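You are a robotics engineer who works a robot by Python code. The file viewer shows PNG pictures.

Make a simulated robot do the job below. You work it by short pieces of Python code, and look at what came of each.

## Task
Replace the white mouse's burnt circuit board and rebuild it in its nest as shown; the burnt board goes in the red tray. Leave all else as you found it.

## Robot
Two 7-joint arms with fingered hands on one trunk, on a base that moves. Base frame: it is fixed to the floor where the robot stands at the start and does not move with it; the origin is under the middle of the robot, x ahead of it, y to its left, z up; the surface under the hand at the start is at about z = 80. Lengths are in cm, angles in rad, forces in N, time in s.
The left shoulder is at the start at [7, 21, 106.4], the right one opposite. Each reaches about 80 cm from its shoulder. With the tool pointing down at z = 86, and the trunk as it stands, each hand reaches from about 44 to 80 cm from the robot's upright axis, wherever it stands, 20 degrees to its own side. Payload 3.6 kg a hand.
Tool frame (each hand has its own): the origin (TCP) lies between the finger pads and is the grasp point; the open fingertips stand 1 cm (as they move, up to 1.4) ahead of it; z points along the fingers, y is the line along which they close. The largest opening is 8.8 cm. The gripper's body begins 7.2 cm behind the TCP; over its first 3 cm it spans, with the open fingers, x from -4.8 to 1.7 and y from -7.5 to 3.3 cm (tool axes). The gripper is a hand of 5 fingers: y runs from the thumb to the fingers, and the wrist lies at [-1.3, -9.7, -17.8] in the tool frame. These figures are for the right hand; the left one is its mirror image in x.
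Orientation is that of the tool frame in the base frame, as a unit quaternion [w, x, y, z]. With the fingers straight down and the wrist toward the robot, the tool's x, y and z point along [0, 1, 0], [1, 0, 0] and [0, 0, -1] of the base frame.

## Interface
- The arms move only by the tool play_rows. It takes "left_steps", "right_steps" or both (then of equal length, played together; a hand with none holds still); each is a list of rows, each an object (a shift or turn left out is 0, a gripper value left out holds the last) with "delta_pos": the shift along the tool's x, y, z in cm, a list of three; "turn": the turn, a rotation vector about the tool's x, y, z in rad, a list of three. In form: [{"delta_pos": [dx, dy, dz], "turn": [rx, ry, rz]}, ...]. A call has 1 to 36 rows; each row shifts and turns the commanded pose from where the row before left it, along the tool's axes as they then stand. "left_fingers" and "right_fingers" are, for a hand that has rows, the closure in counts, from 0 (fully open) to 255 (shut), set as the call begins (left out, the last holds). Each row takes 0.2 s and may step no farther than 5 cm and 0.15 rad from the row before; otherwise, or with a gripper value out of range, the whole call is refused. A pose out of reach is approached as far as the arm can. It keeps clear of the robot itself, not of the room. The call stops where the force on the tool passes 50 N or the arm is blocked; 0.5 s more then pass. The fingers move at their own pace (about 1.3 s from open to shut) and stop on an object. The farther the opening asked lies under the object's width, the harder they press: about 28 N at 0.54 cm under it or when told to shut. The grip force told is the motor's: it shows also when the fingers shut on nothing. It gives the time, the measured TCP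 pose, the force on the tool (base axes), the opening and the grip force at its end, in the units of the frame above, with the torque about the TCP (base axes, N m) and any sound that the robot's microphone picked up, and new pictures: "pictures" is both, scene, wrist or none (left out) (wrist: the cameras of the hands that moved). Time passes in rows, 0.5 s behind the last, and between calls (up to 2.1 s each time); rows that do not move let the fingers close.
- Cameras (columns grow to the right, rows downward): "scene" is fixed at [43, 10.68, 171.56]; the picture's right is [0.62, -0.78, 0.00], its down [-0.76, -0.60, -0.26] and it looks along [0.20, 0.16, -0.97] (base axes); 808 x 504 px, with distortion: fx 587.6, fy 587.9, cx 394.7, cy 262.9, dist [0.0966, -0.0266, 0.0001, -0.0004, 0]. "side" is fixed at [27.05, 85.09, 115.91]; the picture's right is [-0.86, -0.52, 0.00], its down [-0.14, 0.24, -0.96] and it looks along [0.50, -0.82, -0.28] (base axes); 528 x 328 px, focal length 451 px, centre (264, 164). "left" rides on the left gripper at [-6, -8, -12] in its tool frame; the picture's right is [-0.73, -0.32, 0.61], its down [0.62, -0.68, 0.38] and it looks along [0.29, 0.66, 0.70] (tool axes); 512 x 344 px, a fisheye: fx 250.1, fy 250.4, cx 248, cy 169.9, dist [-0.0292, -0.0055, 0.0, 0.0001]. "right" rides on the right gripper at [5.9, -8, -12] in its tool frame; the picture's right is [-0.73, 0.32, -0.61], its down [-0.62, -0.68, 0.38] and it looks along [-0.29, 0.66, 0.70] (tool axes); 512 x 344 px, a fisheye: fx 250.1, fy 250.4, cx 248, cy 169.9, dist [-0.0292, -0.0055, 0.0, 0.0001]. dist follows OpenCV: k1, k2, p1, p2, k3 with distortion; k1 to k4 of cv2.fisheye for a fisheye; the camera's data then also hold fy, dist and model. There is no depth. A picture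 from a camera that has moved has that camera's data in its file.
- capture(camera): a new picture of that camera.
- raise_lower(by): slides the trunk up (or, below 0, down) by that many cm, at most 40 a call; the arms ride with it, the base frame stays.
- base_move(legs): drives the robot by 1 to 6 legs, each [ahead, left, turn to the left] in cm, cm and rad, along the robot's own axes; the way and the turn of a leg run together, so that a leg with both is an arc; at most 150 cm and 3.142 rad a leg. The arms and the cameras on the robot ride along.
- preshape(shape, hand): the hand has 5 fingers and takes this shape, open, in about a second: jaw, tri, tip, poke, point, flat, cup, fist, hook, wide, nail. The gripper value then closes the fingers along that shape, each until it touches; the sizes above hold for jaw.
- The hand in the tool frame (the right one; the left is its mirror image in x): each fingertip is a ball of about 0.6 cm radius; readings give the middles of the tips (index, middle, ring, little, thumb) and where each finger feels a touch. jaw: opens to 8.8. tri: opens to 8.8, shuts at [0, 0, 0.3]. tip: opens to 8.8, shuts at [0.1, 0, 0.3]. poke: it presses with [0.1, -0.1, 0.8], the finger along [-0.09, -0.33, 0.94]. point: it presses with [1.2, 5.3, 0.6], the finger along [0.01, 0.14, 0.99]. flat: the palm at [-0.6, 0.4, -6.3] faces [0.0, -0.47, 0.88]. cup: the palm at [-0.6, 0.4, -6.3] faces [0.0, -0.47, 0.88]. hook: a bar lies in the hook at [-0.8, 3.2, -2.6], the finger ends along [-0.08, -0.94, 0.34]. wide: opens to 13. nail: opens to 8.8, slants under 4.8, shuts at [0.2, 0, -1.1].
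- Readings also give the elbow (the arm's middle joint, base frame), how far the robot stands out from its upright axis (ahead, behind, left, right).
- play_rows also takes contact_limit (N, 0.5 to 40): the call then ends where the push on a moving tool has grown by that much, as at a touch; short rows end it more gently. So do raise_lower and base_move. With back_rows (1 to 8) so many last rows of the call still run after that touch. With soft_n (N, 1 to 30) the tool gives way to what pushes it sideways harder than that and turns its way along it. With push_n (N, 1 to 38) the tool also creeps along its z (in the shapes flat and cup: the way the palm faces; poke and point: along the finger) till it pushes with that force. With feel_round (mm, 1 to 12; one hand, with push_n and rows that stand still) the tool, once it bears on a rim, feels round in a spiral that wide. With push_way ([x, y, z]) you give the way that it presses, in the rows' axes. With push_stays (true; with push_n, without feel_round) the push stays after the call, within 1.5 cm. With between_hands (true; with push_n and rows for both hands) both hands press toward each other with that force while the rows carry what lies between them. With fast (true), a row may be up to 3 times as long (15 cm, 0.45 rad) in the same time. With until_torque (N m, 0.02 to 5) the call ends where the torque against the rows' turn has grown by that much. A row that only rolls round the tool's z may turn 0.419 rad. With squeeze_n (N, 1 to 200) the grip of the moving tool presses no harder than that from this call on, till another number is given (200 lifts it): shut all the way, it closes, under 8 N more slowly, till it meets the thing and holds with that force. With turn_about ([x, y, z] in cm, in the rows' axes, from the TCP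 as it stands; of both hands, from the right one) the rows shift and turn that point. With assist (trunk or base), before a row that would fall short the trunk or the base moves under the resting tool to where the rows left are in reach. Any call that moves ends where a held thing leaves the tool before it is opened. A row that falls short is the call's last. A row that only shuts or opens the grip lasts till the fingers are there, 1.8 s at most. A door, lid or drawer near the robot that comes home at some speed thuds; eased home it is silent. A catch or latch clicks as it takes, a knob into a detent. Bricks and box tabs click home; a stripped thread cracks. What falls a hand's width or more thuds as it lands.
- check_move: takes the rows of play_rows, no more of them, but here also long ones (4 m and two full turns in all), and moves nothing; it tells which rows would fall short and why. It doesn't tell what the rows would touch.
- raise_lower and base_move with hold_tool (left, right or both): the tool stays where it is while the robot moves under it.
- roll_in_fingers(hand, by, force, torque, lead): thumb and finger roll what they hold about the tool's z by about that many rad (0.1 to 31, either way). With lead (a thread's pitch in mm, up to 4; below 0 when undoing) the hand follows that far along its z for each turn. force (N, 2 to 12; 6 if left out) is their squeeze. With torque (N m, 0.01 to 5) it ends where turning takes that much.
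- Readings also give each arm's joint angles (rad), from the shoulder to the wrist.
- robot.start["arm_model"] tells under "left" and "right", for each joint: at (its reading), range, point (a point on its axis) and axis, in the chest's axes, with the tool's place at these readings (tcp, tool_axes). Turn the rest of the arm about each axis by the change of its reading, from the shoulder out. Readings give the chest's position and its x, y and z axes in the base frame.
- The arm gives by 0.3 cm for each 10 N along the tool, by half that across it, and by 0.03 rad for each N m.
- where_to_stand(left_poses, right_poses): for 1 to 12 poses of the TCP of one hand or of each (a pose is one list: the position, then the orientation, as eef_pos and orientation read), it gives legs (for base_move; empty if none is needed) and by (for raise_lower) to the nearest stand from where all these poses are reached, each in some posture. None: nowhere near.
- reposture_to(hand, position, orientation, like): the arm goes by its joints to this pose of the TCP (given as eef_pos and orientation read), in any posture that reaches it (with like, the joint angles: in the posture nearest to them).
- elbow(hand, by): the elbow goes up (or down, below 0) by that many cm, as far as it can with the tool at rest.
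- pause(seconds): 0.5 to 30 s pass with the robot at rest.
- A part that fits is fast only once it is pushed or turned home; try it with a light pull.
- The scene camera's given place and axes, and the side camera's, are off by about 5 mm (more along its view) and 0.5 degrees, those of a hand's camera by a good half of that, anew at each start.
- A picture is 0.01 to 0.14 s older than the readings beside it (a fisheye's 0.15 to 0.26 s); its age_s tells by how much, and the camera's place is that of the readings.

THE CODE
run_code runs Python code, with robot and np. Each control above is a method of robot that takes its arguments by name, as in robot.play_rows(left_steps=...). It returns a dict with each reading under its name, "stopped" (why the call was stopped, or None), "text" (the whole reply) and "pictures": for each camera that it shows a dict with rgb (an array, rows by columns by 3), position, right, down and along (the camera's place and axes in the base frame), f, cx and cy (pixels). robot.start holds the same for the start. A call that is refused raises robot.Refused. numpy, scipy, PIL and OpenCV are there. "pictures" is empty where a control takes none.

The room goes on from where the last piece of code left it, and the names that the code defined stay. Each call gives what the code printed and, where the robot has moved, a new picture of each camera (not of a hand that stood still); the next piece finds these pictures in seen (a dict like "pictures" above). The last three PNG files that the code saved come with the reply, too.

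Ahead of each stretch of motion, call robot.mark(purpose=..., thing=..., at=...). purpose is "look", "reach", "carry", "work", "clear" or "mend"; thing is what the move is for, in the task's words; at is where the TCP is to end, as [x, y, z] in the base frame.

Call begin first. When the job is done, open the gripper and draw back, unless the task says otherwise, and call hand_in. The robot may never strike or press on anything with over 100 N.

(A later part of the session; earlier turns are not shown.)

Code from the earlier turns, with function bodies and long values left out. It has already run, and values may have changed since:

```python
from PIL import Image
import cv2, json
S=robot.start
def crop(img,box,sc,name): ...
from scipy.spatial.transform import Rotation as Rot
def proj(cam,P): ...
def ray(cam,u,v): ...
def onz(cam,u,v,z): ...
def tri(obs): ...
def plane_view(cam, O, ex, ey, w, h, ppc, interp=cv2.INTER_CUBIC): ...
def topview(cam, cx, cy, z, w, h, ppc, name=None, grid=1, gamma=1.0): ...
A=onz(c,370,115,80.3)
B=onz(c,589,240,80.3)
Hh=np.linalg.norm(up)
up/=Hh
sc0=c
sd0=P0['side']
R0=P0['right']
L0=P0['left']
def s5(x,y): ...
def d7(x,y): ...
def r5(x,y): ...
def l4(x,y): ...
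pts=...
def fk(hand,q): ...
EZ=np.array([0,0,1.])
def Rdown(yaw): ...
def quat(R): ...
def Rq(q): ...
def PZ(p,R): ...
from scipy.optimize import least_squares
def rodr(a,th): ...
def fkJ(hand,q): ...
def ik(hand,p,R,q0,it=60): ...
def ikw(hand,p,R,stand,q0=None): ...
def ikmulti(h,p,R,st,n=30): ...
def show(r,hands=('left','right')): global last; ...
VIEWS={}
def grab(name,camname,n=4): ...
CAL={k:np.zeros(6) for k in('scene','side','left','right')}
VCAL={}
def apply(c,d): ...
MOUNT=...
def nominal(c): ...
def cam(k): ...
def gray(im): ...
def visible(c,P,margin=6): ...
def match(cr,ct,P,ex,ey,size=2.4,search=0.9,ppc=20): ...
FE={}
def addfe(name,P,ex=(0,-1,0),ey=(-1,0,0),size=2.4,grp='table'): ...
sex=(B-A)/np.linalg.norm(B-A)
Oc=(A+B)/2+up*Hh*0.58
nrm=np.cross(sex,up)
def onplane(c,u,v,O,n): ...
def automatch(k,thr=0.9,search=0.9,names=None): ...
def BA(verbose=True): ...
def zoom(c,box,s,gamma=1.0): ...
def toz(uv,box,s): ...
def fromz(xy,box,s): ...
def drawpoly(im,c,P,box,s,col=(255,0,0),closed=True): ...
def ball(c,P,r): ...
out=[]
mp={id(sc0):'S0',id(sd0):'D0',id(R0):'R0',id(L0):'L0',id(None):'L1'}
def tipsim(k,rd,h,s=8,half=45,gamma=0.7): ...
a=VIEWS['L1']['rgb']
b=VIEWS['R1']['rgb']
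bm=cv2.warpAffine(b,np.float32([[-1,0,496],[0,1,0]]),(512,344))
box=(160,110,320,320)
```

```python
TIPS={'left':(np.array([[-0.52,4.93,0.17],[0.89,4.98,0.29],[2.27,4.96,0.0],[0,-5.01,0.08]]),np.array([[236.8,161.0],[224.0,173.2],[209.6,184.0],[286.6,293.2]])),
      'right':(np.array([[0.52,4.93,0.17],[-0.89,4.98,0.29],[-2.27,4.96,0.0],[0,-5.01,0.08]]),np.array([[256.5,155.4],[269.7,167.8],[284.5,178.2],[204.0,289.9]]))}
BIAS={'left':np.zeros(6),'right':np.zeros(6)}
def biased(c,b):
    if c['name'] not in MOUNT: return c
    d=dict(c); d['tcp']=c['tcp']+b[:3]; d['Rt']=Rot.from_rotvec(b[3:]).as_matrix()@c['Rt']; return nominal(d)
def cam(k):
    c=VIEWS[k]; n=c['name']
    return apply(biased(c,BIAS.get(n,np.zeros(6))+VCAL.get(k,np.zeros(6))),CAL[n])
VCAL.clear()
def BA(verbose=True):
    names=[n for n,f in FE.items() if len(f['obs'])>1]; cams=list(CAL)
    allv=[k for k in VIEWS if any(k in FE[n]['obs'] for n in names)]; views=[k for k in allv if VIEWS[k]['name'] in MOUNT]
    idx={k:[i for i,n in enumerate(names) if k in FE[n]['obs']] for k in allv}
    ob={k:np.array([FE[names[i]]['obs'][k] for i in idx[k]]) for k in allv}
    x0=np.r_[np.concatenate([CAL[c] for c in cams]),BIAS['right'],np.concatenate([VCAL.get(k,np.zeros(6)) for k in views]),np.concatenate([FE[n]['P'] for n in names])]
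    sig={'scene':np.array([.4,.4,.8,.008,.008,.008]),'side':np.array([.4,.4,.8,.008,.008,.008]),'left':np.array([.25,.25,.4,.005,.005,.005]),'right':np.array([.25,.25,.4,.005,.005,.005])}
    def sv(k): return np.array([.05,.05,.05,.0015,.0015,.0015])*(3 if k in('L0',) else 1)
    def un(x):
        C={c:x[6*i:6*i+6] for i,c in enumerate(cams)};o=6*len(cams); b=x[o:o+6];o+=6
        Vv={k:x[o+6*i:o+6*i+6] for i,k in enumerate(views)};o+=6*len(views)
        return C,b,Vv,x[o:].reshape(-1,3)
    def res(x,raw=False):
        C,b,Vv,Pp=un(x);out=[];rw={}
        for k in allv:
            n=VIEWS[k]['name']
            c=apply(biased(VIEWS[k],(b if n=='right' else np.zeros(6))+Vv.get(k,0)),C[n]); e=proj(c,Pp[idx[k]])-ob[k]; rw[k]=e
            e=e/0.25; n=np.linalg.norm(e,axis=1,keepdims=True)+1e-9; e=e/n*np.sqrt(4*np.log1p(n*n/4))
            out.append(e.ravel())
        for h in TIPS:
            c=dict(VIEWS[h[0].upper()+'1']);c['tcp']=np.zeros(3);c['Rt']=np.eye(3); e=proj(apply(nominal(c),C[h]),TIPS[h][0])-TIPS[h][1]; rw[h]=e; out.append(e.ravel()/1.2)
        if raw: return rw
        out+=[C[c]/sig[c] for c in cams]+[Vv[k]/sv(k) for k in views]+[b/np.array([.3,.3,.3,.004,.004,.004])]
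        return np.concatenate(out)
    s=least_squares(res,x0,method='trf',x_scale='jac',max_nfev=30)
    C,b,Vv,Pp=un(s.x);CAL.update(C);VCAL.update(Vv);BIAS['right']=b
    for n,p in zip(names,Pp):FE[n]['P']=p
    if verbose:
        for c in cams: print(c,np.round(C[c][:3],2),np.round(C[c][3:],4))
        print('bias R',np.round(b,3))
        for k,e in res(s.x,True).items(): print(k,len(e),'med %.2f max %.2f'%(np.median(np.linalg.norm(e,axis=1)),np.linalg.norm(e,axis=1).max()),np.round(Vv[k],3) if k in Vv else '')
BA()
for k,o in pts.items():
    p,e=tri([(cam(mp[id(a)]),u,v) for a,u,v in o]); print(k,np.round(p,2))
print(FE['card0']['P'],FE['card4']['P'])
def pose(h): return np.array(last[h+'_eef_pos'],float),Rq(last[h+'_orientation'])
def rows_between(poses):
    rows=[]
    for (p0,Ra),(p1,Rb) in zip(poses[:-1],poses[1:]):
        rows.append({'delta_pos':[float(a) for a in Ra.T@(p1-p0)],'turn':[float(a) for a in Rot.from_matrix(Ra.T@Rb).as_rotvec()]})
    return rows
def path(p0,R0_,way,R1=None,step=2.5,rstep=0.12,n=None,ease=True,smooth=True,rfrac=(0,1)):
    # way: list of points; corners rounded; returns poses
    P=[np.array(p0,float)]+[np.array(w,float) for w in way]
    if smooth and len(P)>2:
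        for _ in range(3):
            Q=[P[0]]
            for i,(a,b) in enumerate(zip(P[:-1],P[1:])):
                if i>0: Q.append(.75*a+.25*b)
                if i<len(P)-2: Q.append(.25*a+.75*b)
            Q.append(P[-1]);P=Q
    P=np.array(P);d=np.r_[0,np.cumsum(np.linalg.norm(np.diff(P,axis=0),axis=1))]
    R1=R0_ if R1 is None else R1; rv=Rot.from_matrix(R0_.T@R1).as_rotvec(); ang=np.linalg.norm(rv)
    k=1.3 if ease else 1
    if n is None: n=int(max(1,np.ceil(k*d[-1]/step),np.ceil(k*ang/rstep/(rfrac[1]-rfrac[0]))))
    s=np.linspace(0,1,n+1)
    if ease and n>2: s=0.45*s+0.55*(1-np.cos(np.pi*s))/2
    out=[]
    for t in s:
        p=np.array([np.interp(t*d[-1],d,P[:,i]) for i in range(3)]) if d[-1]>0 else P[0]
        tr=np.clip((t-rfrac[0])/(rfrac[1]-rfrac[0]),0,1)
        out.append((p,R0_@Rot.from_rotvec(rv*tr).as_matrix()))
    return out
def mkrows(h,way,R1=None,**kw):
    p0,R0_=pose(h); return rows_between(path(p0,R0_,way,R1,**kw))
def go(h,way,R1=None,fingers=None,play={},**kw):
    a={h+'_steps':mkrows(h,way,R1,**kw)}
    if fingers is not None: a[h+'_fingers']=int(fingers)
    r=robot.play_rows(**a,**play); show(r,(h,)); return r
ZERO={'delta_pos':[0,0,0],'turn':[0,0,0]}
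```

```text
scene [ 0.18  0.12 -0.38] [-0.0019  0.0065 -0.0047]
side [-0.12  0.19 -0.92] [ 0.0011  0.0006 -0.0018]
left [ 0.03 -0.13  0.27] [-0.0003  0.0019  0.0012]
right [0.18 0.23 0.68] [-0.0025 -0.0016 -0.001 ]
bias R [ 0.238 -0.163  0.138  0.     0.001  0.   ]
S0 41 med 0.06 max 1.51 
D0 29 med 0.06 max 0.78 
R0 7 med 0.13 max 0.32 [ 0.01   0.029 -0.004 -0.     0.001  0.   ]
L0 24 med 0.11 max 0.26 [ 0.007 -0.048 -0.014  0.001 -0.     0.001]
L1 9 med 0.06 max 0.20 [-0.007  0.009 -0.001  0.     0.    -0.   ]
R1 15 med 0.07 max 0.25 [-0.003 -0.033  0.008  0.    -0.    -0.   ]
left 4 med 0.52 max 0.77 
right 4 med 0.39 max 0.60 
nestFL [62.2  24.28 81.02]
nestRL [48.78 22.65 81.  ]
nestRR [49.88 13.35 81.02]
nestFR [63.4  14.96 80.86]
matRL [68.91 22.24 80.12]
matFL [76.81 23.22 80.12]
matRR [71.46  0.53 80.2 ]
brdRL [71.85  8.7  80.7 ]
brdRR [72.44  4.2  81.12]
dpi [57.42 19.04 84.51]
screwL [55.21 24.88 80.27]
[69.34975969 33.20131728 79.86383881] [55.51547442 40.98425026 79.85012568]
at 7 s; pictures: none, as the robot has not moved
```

```python
psi=0.12
U=np.array([np.cos(psi),np.sin(psi),0]);V=np.array([-np.sin(psi),np.cos(psi),0])
RL=Rdown(psi-np.pi/2);RR=Rdown(psi+np.pi/2);RN=Rdown(psi)
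C0=np.array([56.05,18.82,0])
def W(u,v,z): return C0+u*U+v*V+z*EZ
def M(p): d=np.array(p)-C0; return np.array([d@U,d@V,d[2]])
def annotate(im,ppc,c1,c2,s1,s2,grid=1,dots=True):
    im=np.ascontiguousarray(im);H,Wd=im.shape[:2]
    A1=[a for a in np.arange(-100,200,grid) if abs(a-c1)*ppc<Wd/2];A2=[a for a in np.arange(-100,200,grid) if abs(a-c2)*ppc<H/2]
    for a in A1:
        u=int(round(Wd/2-.5+s1*(a-c1)*ppc)); cv2.line(im,(u,0),(u,8),(255,255,0),1); cv2.putText(im,'%g'%a,(u-8,22),0,0.45,(255,255,0),1)
    for b in A2:
        v=int(round(H/2-.5+s2*(b-c2)*ppc)); cv2.line(im,(0,v),(8,v),(255,255,0),1); cv2.putText(im,'%g'%b,(10,v+4),0,0.45,(255,255,0),1)
        if dots:
            for a in A1: cv2.circle(im,(int(round(Wd/2-.5+s1*(a-c1)*ppc)),v),1,(255,0,255),-1)
    return im
def gam(im,g): return (255*(im/255.)**g).astype(np.uint8)
def mtop(c,z,u=0,v=0,w=10,h=13,ppc=60,g=0.8): return annotate(gam(plane_view(c,W(u,v,z),-V,-U,w,h,ppc),g),ppc,v,u,-1,-1)
def mside(c,v,u=0,z=83,w=14,h=7,ppc=60,g=0.8): return annotate(gam(plane_view(c,W(u,v,z),-U,-EZ,w,h,ppc),g),ppc,u,z,-1,-1)
def mfront(c,u,v=0,z=83,w=10,h=7,ppc=60,g=0.8): return annotate(gam(plane_view(c,W(u,v,z),-V,-EZ,w,h,ppc),g),ppc,v,z,-1,-1)
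def save(n,rows):
    rows=[np.hstack(r) if isinstance(r,list) else r for r in rows]; w=max(r.shape[1] for r in rows)
    Image.fromarray(np.vstack([np.pad(r,((0,0),(0,w-r.shape[1]),(0,0))) for r in rows])).save(n)
save('a.png',[[mside(cam('D0'),3.3,ppc=55),mside(cam('D0'),0,ppc=55)],[mside(cam('L1'),3.3,ppc=55),mside(cam('R0'),-3.3,ppc=55)]])
save('b.png',[[mtop(cam('S0'),82.2,w=11,h=15),mtop(cam('S0'),84.5,w=11,h=15)]])
```

```text
at 7 s; pictures: a.png, b.png
```

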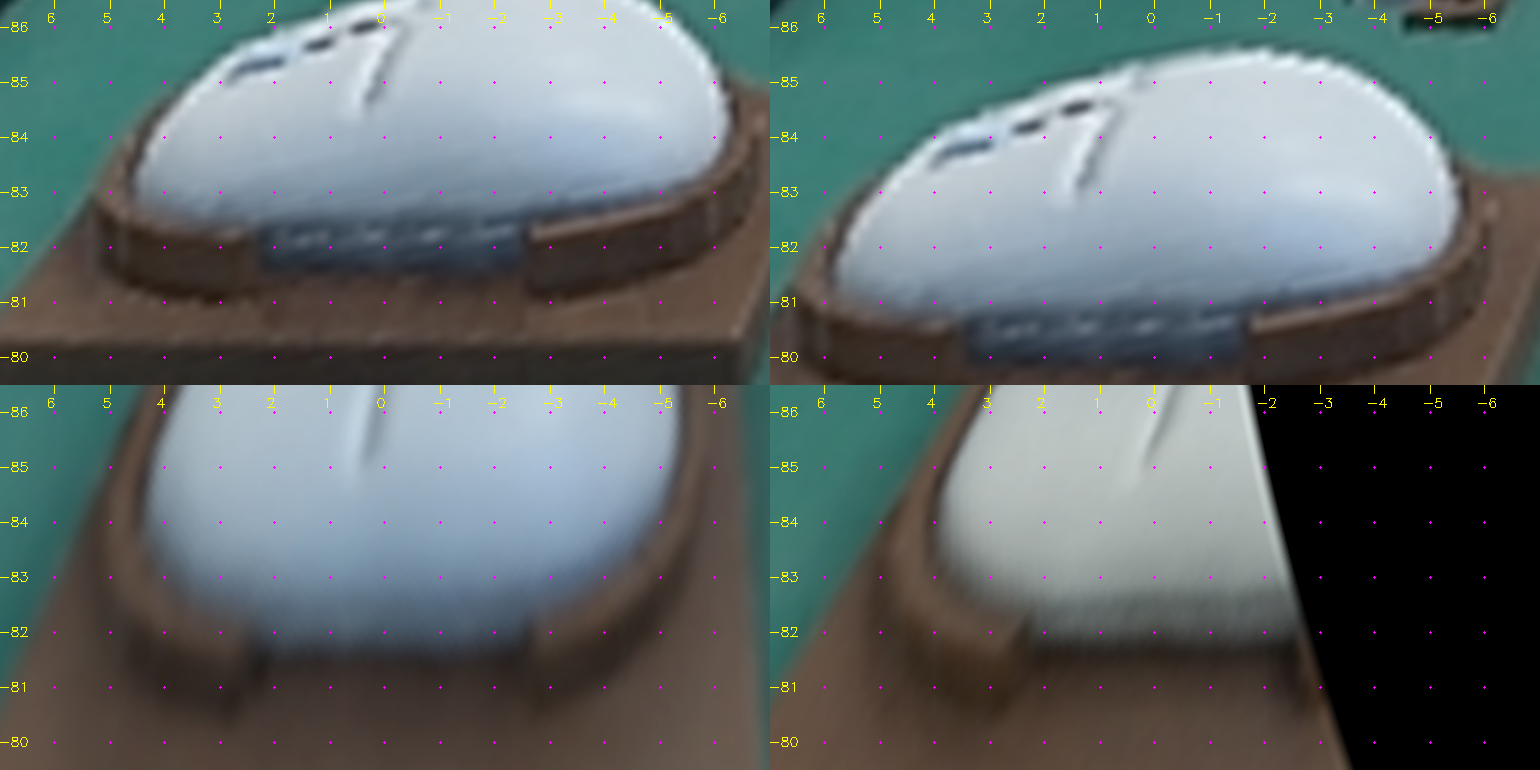

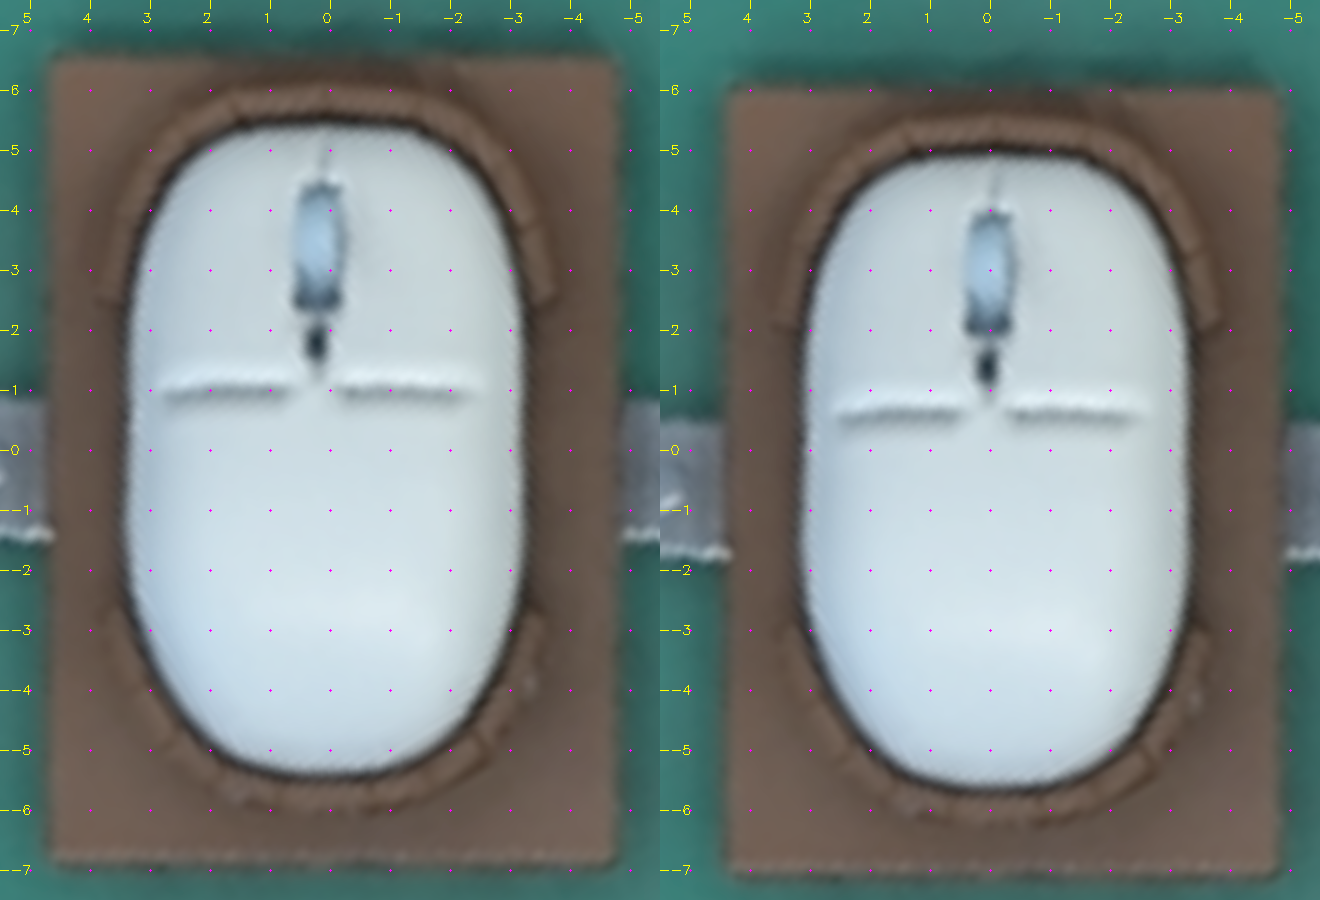

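```python
cov=W(-0.5,0.05,83.7)
robot.mark(purpose='reach',thing="white mouse's cover",at=[float(a) for a in cov])
r=robot.preshape(shape='tri',hand='left'); show(r,('left',)); print(r['left_fingertips'])
r=go('left',[cov+[0,2,8],cov+[0,0,3.5]],RL,step=3); print(r['left_fingertips'])
grab('L2','left');grab('S2','scene')
print(automatch('L2',0.88)); BA()
```

```text
t 7.6 stopped: None
  left [55.22, 32.0, 95.99] [0.002, 0.998, 0.056, -0.001] F [0.6, -0.4, -0.5] T [-0.03, -0.03, 0.0] gap 8.63 grip 0.0 q [1.621, 1.162, -1.389, 2.136, 2.012, -1.175, -0.503]
[[-0.58, 4.9, 0.23], [0.71, 4.97, 0.3], [2.1, -0.72, -4.13], [3.07, -0.67, -4.57], [-0.02, -4.98, 0.04]]
t 10.0 stopped: None
  left [55.52, 18.66, 87.18] [-0.001, 0.998, 0.059, -0.004] F [1.2, -0.4, -0.7] T [-0.01, 0.02, 0.05] gap 8.63 grip 0.0 q [1.51, 0.768, -1.559, 2.119, 1.595, -0.927, -0.124]
  | left joints allow a turn about the tool's z of: [1.745, -3.316]
[[-0.58, 4.9, 0.23], [0.71, 4.97, 0.3], [2.09, -0.63, -4.57], [3.08, -0.68, -5.17], [-0.02, -4.98, 0.04]]
5
scene [ 0.07  0.15 -0.35] [-0.0029  0.0071 -0.0025]
side [-0.17  0.24 -0.89] [ 0.0017  0.003  -0.0017]
left [-0.02 -0.08  0.29] [0.0017 0.0042 0.0002]
right [0.19 0.21 0.66] [-0.0035 -0.0017 -0.0005]
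bias R [ 0.075 -0.209  0.149  0.     0.002 -0.   ]
S0 41 med 0.06 max 1.50 
D0 29 med 0.05 max 0.85 
R0 7 med 0.13 max 0.29 [-0.001  0.04   0.002  0.     0.001  0.001]
L0 24 med 0.11 max 0.25 [-0.073 -0.032  0.009  0.002  0.001 -0.   ]
L1 9 med 0.10 max 0.19 [-0.069 -0.008  0.007 -0.     0.001 -0.   ]
R1 15 med 0.06 max 0.25 [ 0.004 -0.045  0.002 -0.    -0.    -0.001]
L2 5 med 0.06 max 0.20 [ 0.076  0.015 -0.011  0.    -0.     0.   ]
left 4 med 0.53 max 0.65 
right 4 med 0.46 max 0.64
at 10 s; pictures: scene, left, side
```

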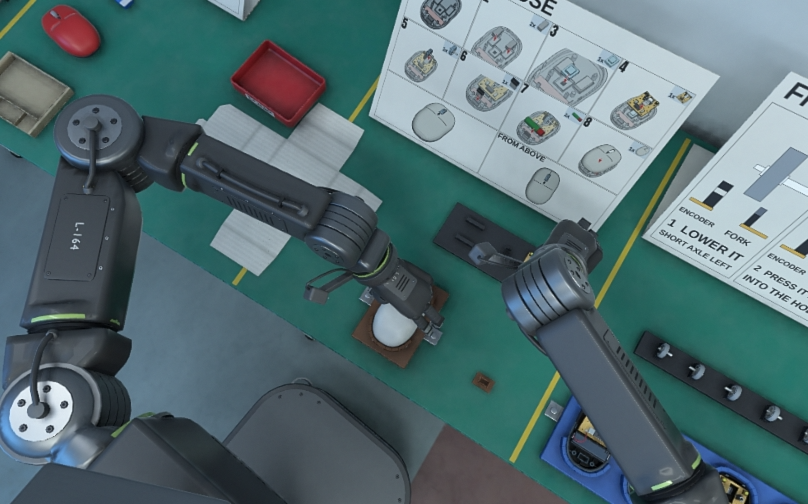

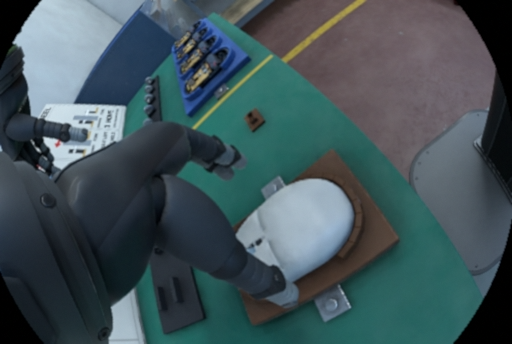

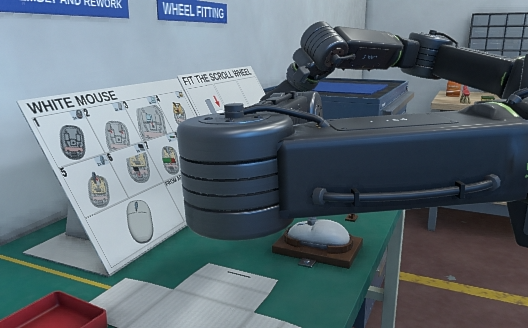

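```python
save('a.png',[[mtop(cam('L2'),81.0,w=12,h=15),mtop(cam('S0'),81.0,w=12,h=15)]])
for k,o in pts.items():
    p,e=tri([(cam(mp[id(a)]),u,v) for a,u,v in o]); print(k,np.round(M(p),2))
print(M(pose('left')[0]))
r=robot.pause(seconds=0.5) if False else None
c=VIEWS['L2']; print(np.round(c['Rt'].T@(c['position']-c['tcp']),3))
```

```text
nestFL [ 6.63  4.66 81.04]
nestRL [-6.88  4.67 81.02]
nestRR [-6.92 -4.69 81.05]
nestFR [ 6.68 -4.72 80.87]
matRL [13.02  1.82 80.15]
matFL [20.97  1.83 80.15]
matRR [ 12.91 -20.02  80.24]
brdRL [ 14.3  -11.97  80.73]
brdRR [ 14.33 -16.5   81.15]
dpi [1.250e+00 5.000e-02 8.454e+01]
screwL [-0.24  6.1  80.29]
[-0.54534253 -0.09540191 87.18      ]
[ -5.883  -8.108 -11.974]
at 10 s; pictures: a.png
```

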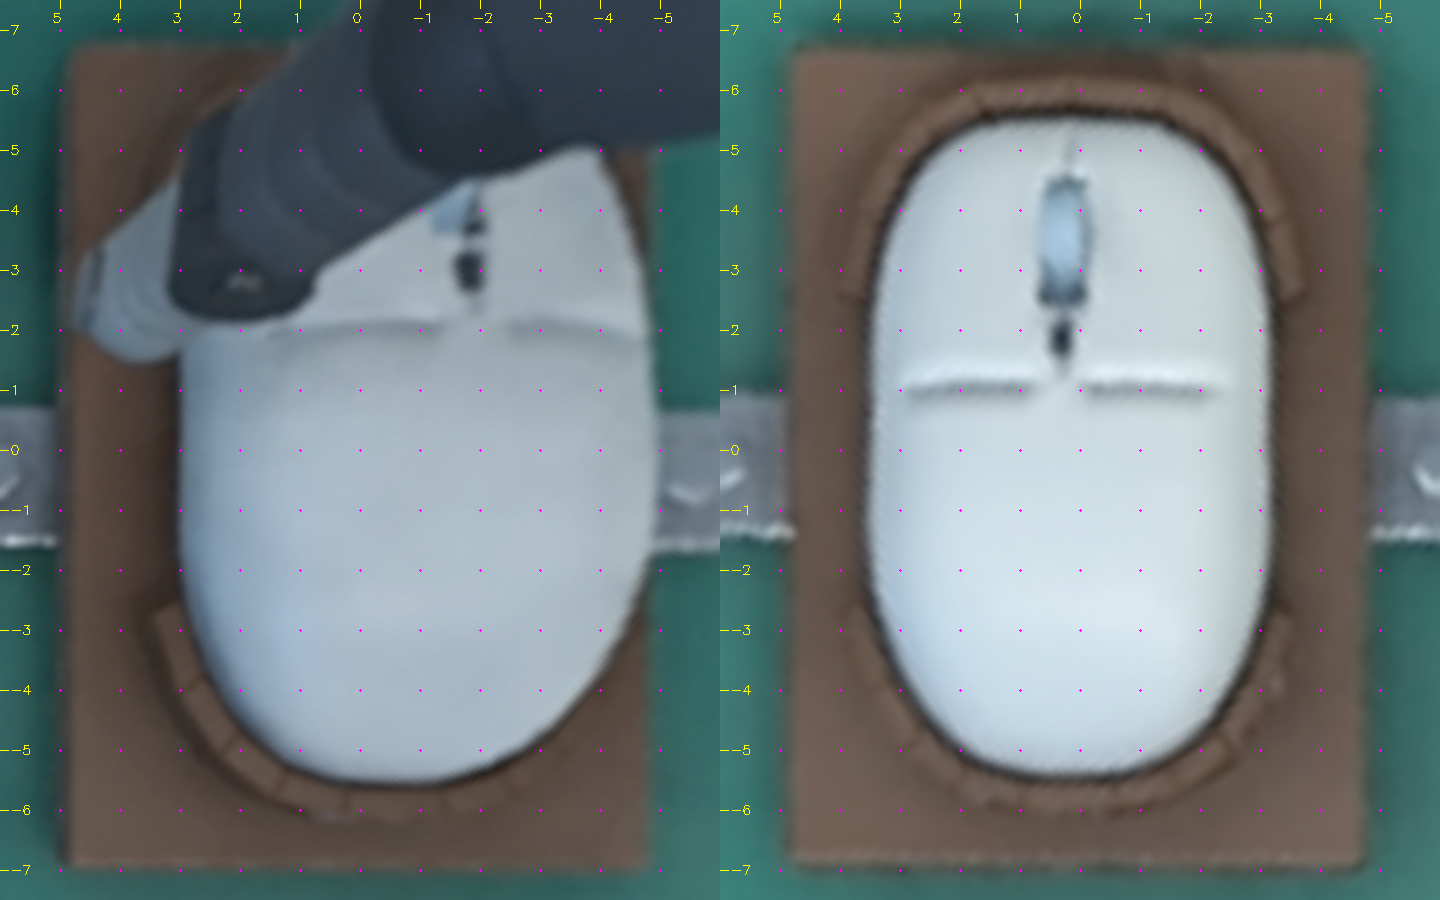

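```python
r=go('left',[W(-0.5,0.0,83.7)],RL,fingers=20,step=1.2); print(r['left_fingertips'])
r=robot.play_rows(left_steps=[ZERO]*3,left_fingers=255,squeeze_n=14); show(r,('left',)); print(r['left_fingertips']); print(M(pose('left')[0]))
grab('L3','left');grab('D3','side')
save('a.png',[zoom(VIEWS['L3'],(150,100,400,330),5,0.8)])
save('b.png',[zoom(VIEWS['D3'],(260,190,380,280),10,0.8)])
```

```text
t 11.3 stopped: None
  left [55.61, 18.87, 83.85] [0.001, 0.998, 0.059, 0.002] F [-0.4, -0.1, -0.2] T [-0.02, -0.01, -0.02] gap 8.03 grip 0.1 q [1.438, 0.773, -1.597, 2.114, 1.503, -0.874, -0.136]
  | left joints allow a turn about the tool's z of: [2.094, -3.316]
[[-0.72, 4.7, 0.32], [0.69, 4.72, 0.3], [2.09, -0.63, -4.57], [3.08, -0.68, -5.17], [0.02, -4.74, 0.23]]
t 13.3 stopped: None
  left [55.6, 18.86, 83.87] [0.001, 0.998, 0.059, 0.003] F [0.0, 0.6, -0.2] T [-0.02, -0.02, 0.0] gap 5.77 grip 14.3 q [1.44, 0.773, -1.597, 2.114, 1.503, -0.874, -0.134]
  | left_mean force: [0.2, 0.08, 0.29]
  | left_touch: [[-0.7, 3.09, 0.46], [0.63, 3.14, 0.43], -, -, [-0.06, -3.08, 0.36]]
  | right_mean force: [-0.12, 0.05, -0.01]
  | left joints allow a turn about the tool's z of: [2.094, -3.316]
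[[-0.66, 3.54, 0.26], [0.72, 3.4, 0.32], [2.11, -0.61, -5.02], [3.0, -0.62, -5.67], [0.04, -3.52, 0.32]]
[-0.4419754   0.09358284 83.87      ]
at 13 s; pictures: scene, left, side, a.png, b.png
```

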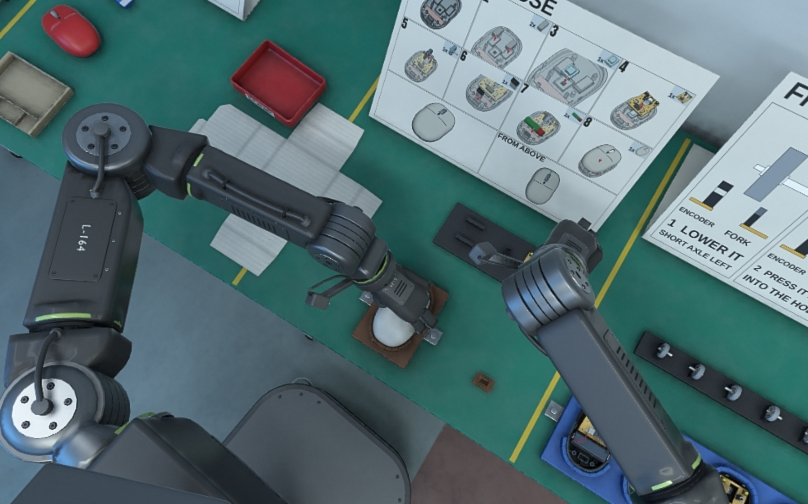

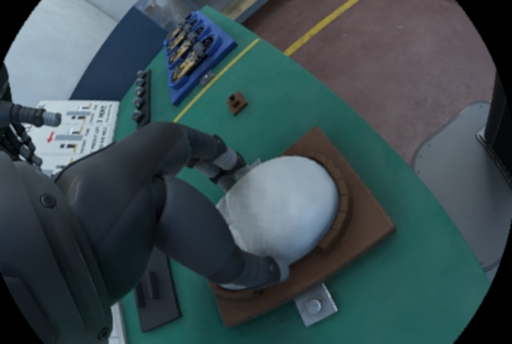

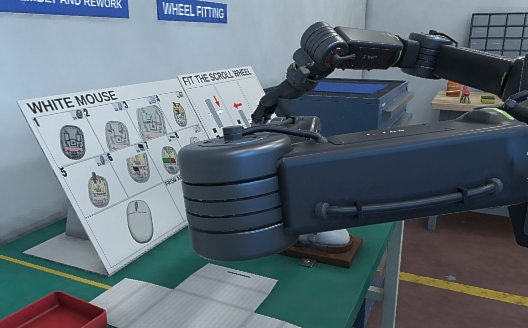

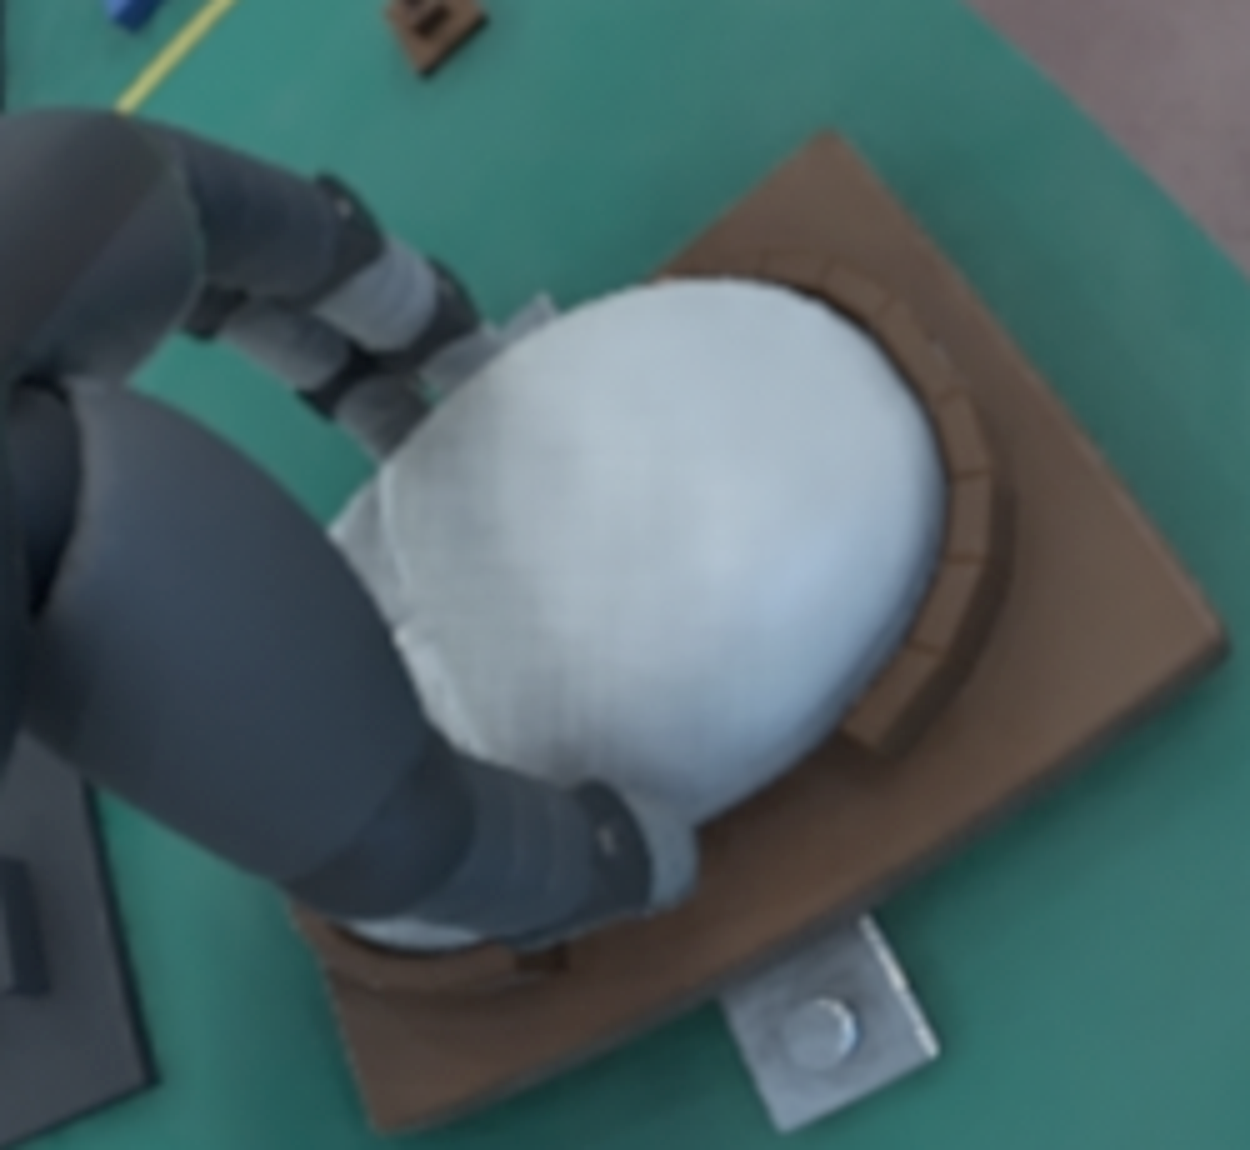

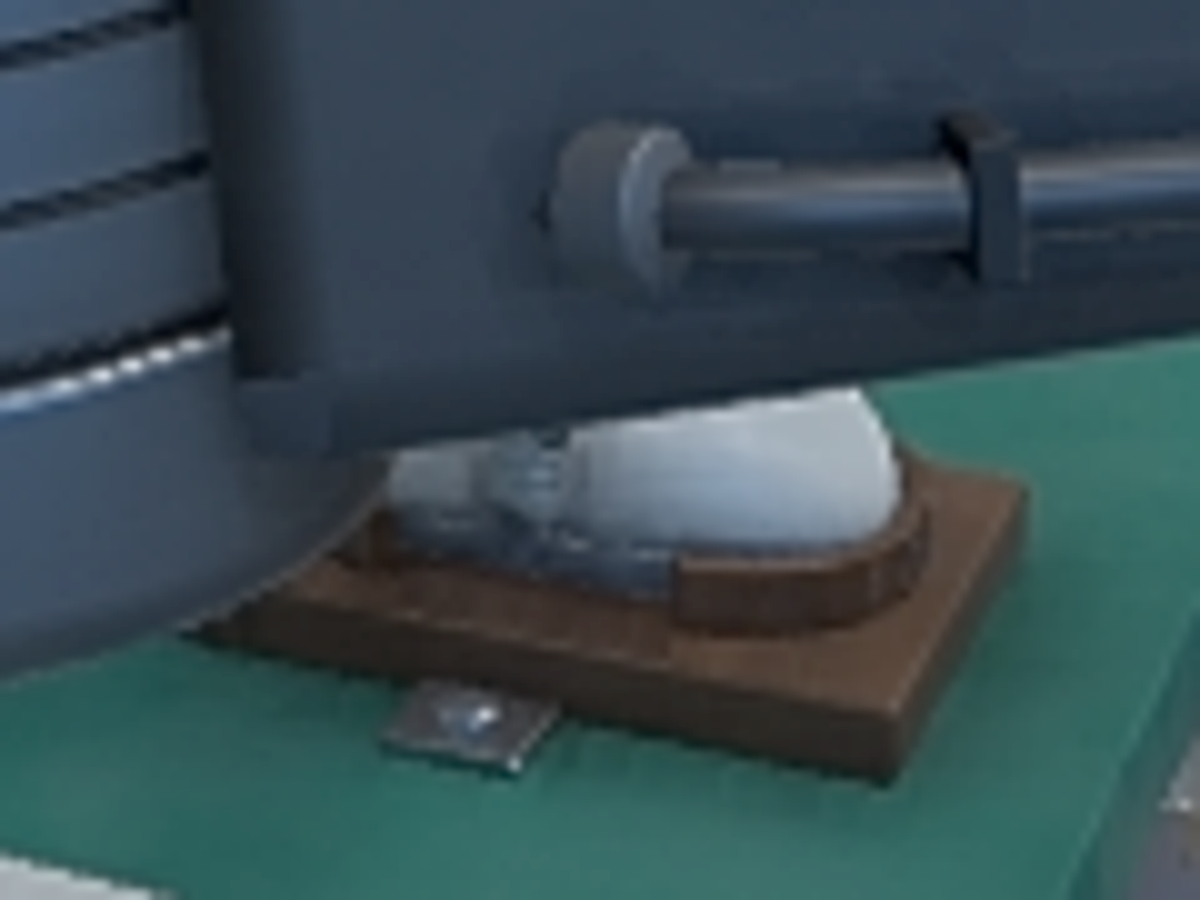

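```python
COV_HOME=pose('left'); cov_tips=r['left_fingertips']
robot.mark(purpose='work',thing="white mouse's cover",at=[float(a) for a in COV_HOME[0]+[0,0,1]])
p,R=pose('left')
r=go('left',[p+[0,0,1.0]],n=7,ease=False,play=dict(contact_limit=12)); print(r['left_fingertips'])
grab('L4','left');grab('D4','side')
save('a.png',[zoom(VIEWS['L4'],(150,100,400,330),5,0.8)])
save('b.png',[zoom(VIEWS['D4'],(260,190,380,280),10,0.8)])
```

```text
t 15.5 stopped: None
  left [55.55, 18.88, 84.78] [0.001, 0.998, 0.059, 0.003] F [-0.3, -0.2, -0.8] T [-0.01, 0.0, 0.04] gap 5.78 grip 13.6 q [1.454, 0.773, -1.585, 2.119, 1.518, -0.888, -0.131]
  | left_touch: [[-0.76, 3.12, 0.33], [0.86, 3.06, 0.41], -, -, [-0.1, -3.11, 0.31]]
  | left joints allow a turn about the tool's z of: [2.094, -3.316]
[[-0.74, 3.5, 0.42], [0.78, 3.4, 0.21], [2.07, -0.35, -5.5], [3.11, -0.47, -5.88], [-0.11, -3.47, 0.21]]
at 15 s; pictures: scene, left, side, a.png, b.png
```

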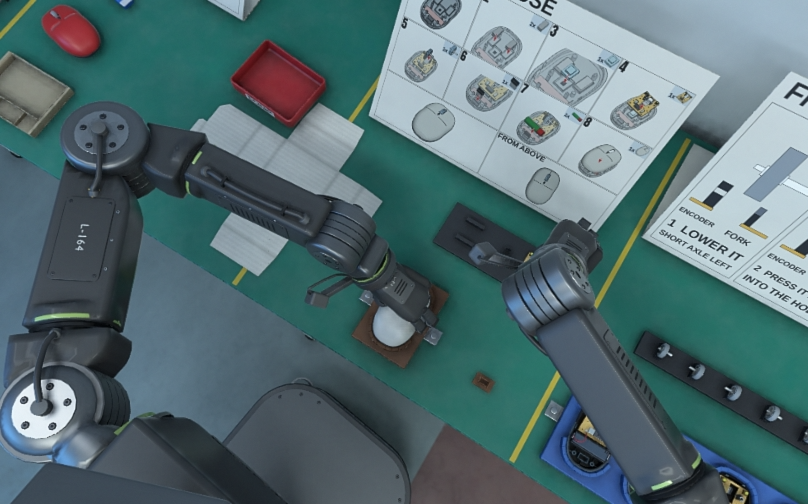

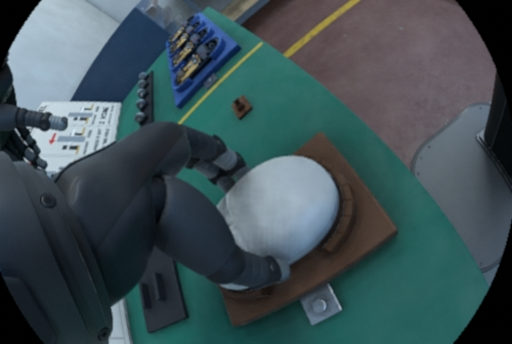

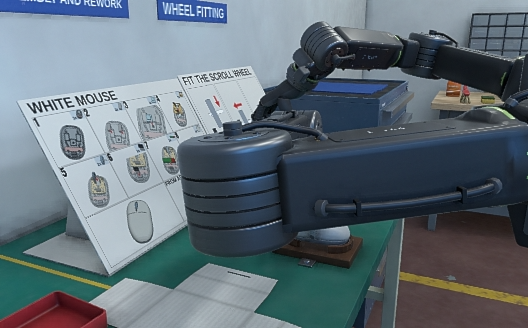

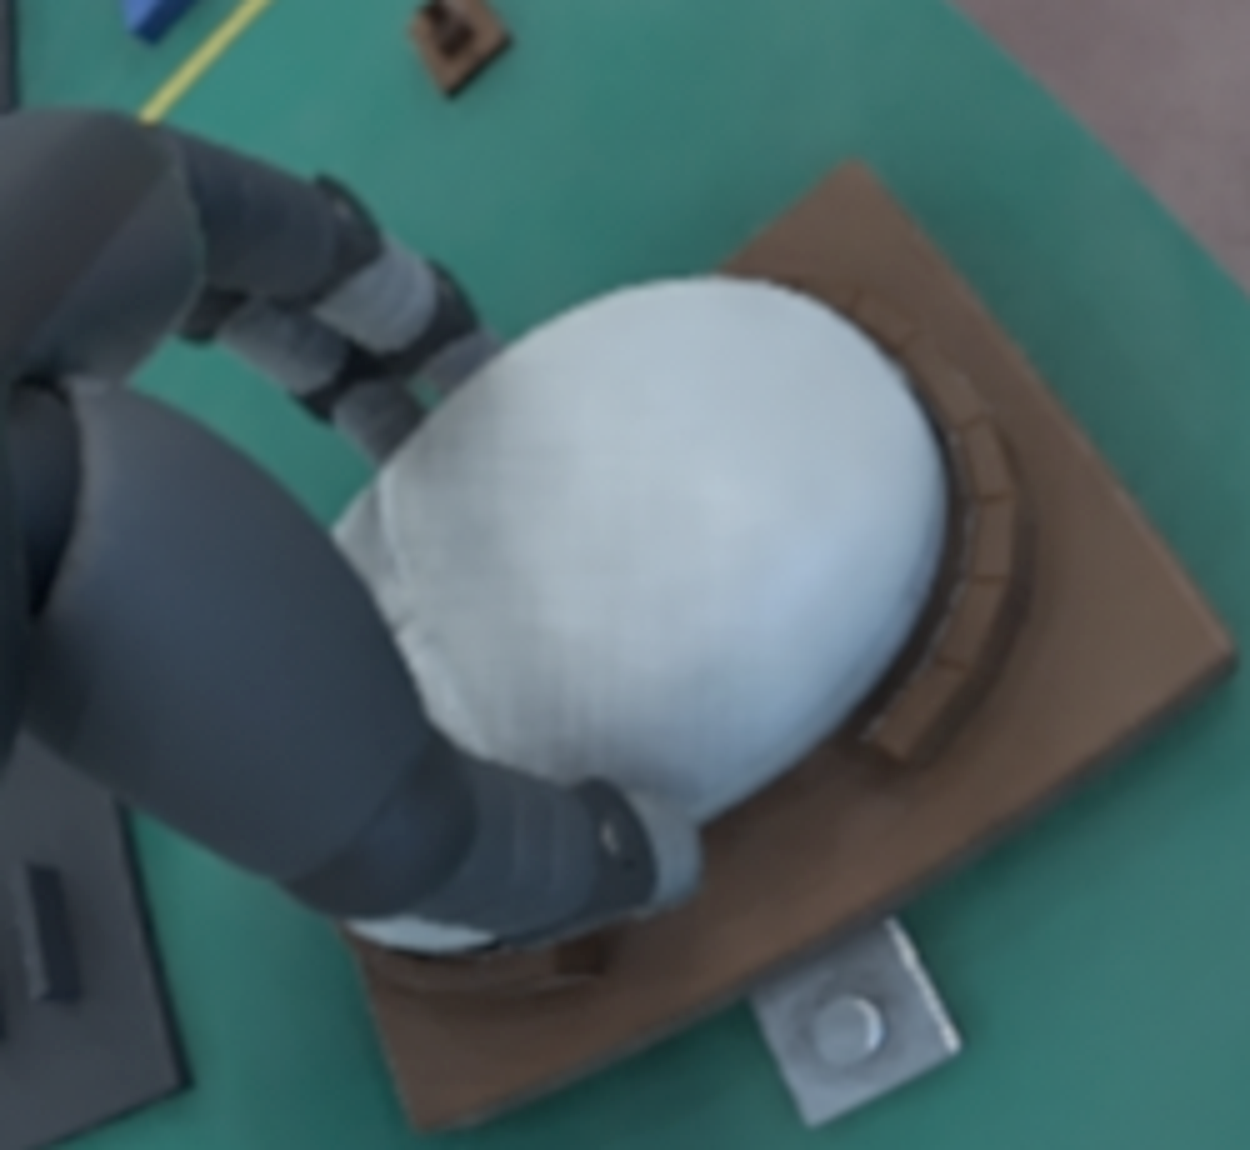

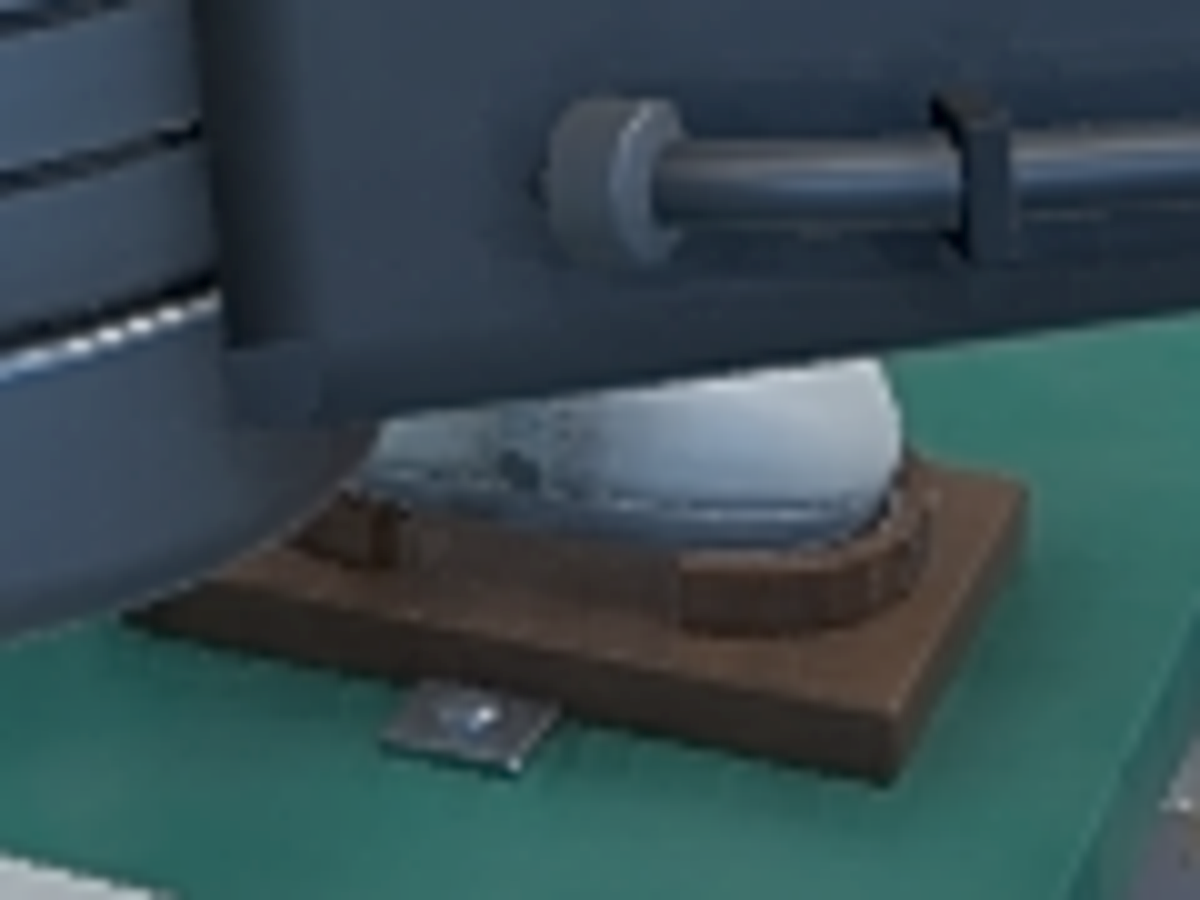

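```python
robot.mark(purpose='mend',thing='white mouse',at=[float(a) for a in COV_HOME[0]])
r=go('left',[pose('left')[0]+[0,0,-0.95]],n=5,play=dict(contact_limit=5))
stand=(last['chest position'][0],last['chest position'][1],0.003,last['chest position'][2])
def Rfinger(el,az,roll,f=np.array([0.01,0.14,0.99])):
    # finger points along azimuth az (from U toward V), el below the horizon; roll: dorsal side raised
    d=np.cos(el)*(np.cos(az)*U+np.sin(az)*V)-np.sin(el)*EZ
    h=np.cross(d,EZ);h/=np.linalg.norm(h); upv=np.cross(h,d)
    yy=np.cos(roll)*h+np.sin(roll)*upv
    f=f/np.linalg.norm(f); y0=np.array([0,1.,0])-f*f[1];y0/=np.linalg.norm(y0)
    return np.stack([np.cross(yy,d),yy,d],1)@np.stack([np.cross(y0,f),y0,f],1).T
PT=np.array([1.2,5.3,0.6])
for el in (45,52):
  for az in (75,88):
    for roll in (0,20,35):
        R=Rfinger(*np.radians([el,az,roll])); tip=W(-1.7,-3.5,81.6); p=tip-R@PT
        q,err,mg,P=ikw('right',p,R,stand,last['right_joint angles'])
        print(el,az,roll,'err %.2f mg %.2f(%d)'%(err,mg.min(),mg.argmin()+1),np.round(q,2),'wrist',np.round(P[5]),'elbow',np.round(P[3]),'cam',np.round(M(p+R@[5.9,-8,-12])),'little',np.round(M(p+R@[-3.8,-0.7,-4.6]),1),'thumb',np.round(M(p+R@[0,-3.5,-4.]),1))
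```

```text
t 16.8 stopped: None
  left [55.46, 18.92, 83.81] [0.001, 0.998, 0.059, 0.003] F [-0.9, 0.7, 2.1] T [-0.03, 0.04, 0.03] gap 5.82 grip 13.9 q [1.449, 0.771, -1.613, 2.115, 1.503, -0.862, -0.131]
  | left_touch: [[-0.71, 3.15, 0.4], [0.82, 3.07, 0.36], -, -, [0.15, -3.18, 0.31]]
  | left joints allow a turn about the tool's z of: [2.269, -3.142]
45 75 0 err 2.24 mg 0.00(4) [ 0.28  0.79 -0.87  2.51 -2.8   1.17 -1.5 ] wrist [41.  1. 93.] elbow [ 31. -25.  85.] cam [-14.  -7.  95.] little [-8.7 -9.7 82.4] thumb [-10.8  -6.2  84.9]
45 75 20 err 0.00 mg 0.03(4) [-0.09  0.64 -0.48  2.48 -2.58  0.96 -2.26] wrist [41. -2. 91.] elbow [ 23. -22.  82.] cam [-16. -10.  92.] little [ -7.1 -11.2  81.3] thumb [-10.4  -8.2  83. ]
45 75 35 err 0.00 mg 0.12(4) [ 0.04  0.87 -0.62  2.4  -2.45  0.64 -2.43] wrist [43. -4. 90.] elbow [ 26. -27.  86.] cam [-16. -12.  90.] little [ -5.5 -12.1  80.9] thumb [-9.5 -9.7 81.8]
45 88 0 err 0.00 mg 0.04(4) [ 0.67  1.02 -1.17  2.47 -2.52  0.83 -1.56] wrist [44. -2. 94.] elbow [ 35. -30.  93.] cam [-13. -10.  95.] little [ -7.2 -11.1  82.4] thumb [-9.9 -8.1 84.9]
45 88 20 err 0.00 mg 0.15(4) [ 0.63  1.09 -1.18  2.36 -2.37  0.5  -2.05] wrist [46. -5. 91.] elbow [ 33. -31.  94.] cam [-14. -13.  92.] little [ -5.2 -12.2  81.3] thumb [ -9.1 -10.1  83. ]
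45 88 35 err 0.00 mg 0.26(4) [ 1.05  1.13 -1.66  2.26 -2.23  0.17 -2.33] wrist [48. -6. 90.] elbow [ 36. -31.  99.] cam [-14. -15.  90.] little [ -3.4 -12.7  80.9] thumb [ -7.9 -11.3  81.8]
52 75 0 err 2.81 mg 0.00(4) [ 1.11  0.88 -1.65  2.51 -2.8   1.19 -0.99] wrist [42.  3. 95.] elbow [ 42. -27.  97.] cam [-14.  -5.  96.] little [-8.7 -9.5 83.3] thumb [-10.7  -5.7  85.5]
52 75 20 err 0.27 mg 0.00(4) [ 0.16  0.78 -0.71  2.51 -2.68  1.07 -2.02] wrist [42. -1. 94.] elbow [ 28. -25.  85.] cam [-16.  -8.  93.] little [ -7.1 -11.2  82.4] thumb [-10.3  -8.   83.8]
52 75 35 err 0.00 mg 0.07(4) [ 0.17  0.88 -0.7   2.45 -2.52  0.82 -2.33] wrist [43. -3. 92.] elbow [ 28. -27.  87.] cam [-16. -11.  91.] little [ -5.5 -12.1  82. ] thumb [-9.5 -9.7 82.7]
52 88 0 err 0.00 mg 0.02(4) [ 0.99  0.99 -1.45  2.5  -2.55  0.94 -1.41] wrist [44. -0. 96.] elbow [ 39. -29.  97.] cam [-13.  -8.  96.] little [ -7.2 -10.9  83.3] thumb [-9.9 -7.7 85.5]
52 88 20 err 0.00 mg 0.10(4) [ 0.8   1.07 -1.3   2.41 -2.43  0.66 -1.95] wrist [46. -3. 94.] elbow [ 35. -30.  96.] cam [-14. -11.  93.] little [ -5.2 -12.2  82.4] thumb [-9.1 -9.8 83.8]
52 88 35 err 0.00 mg 0.20(4) [ 1.07  1.12 -1.61  2.31 -2.28  0.36 -2.28] wrist [48. -5. 92.] elbow [ 36. -31.  99.] cam [-14. -14.  91.] little [ -3.4 -12.7  82. ] thumb [ -7.9 -11.2  82.7]
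at 17 s; pictures: scene, left, side
```

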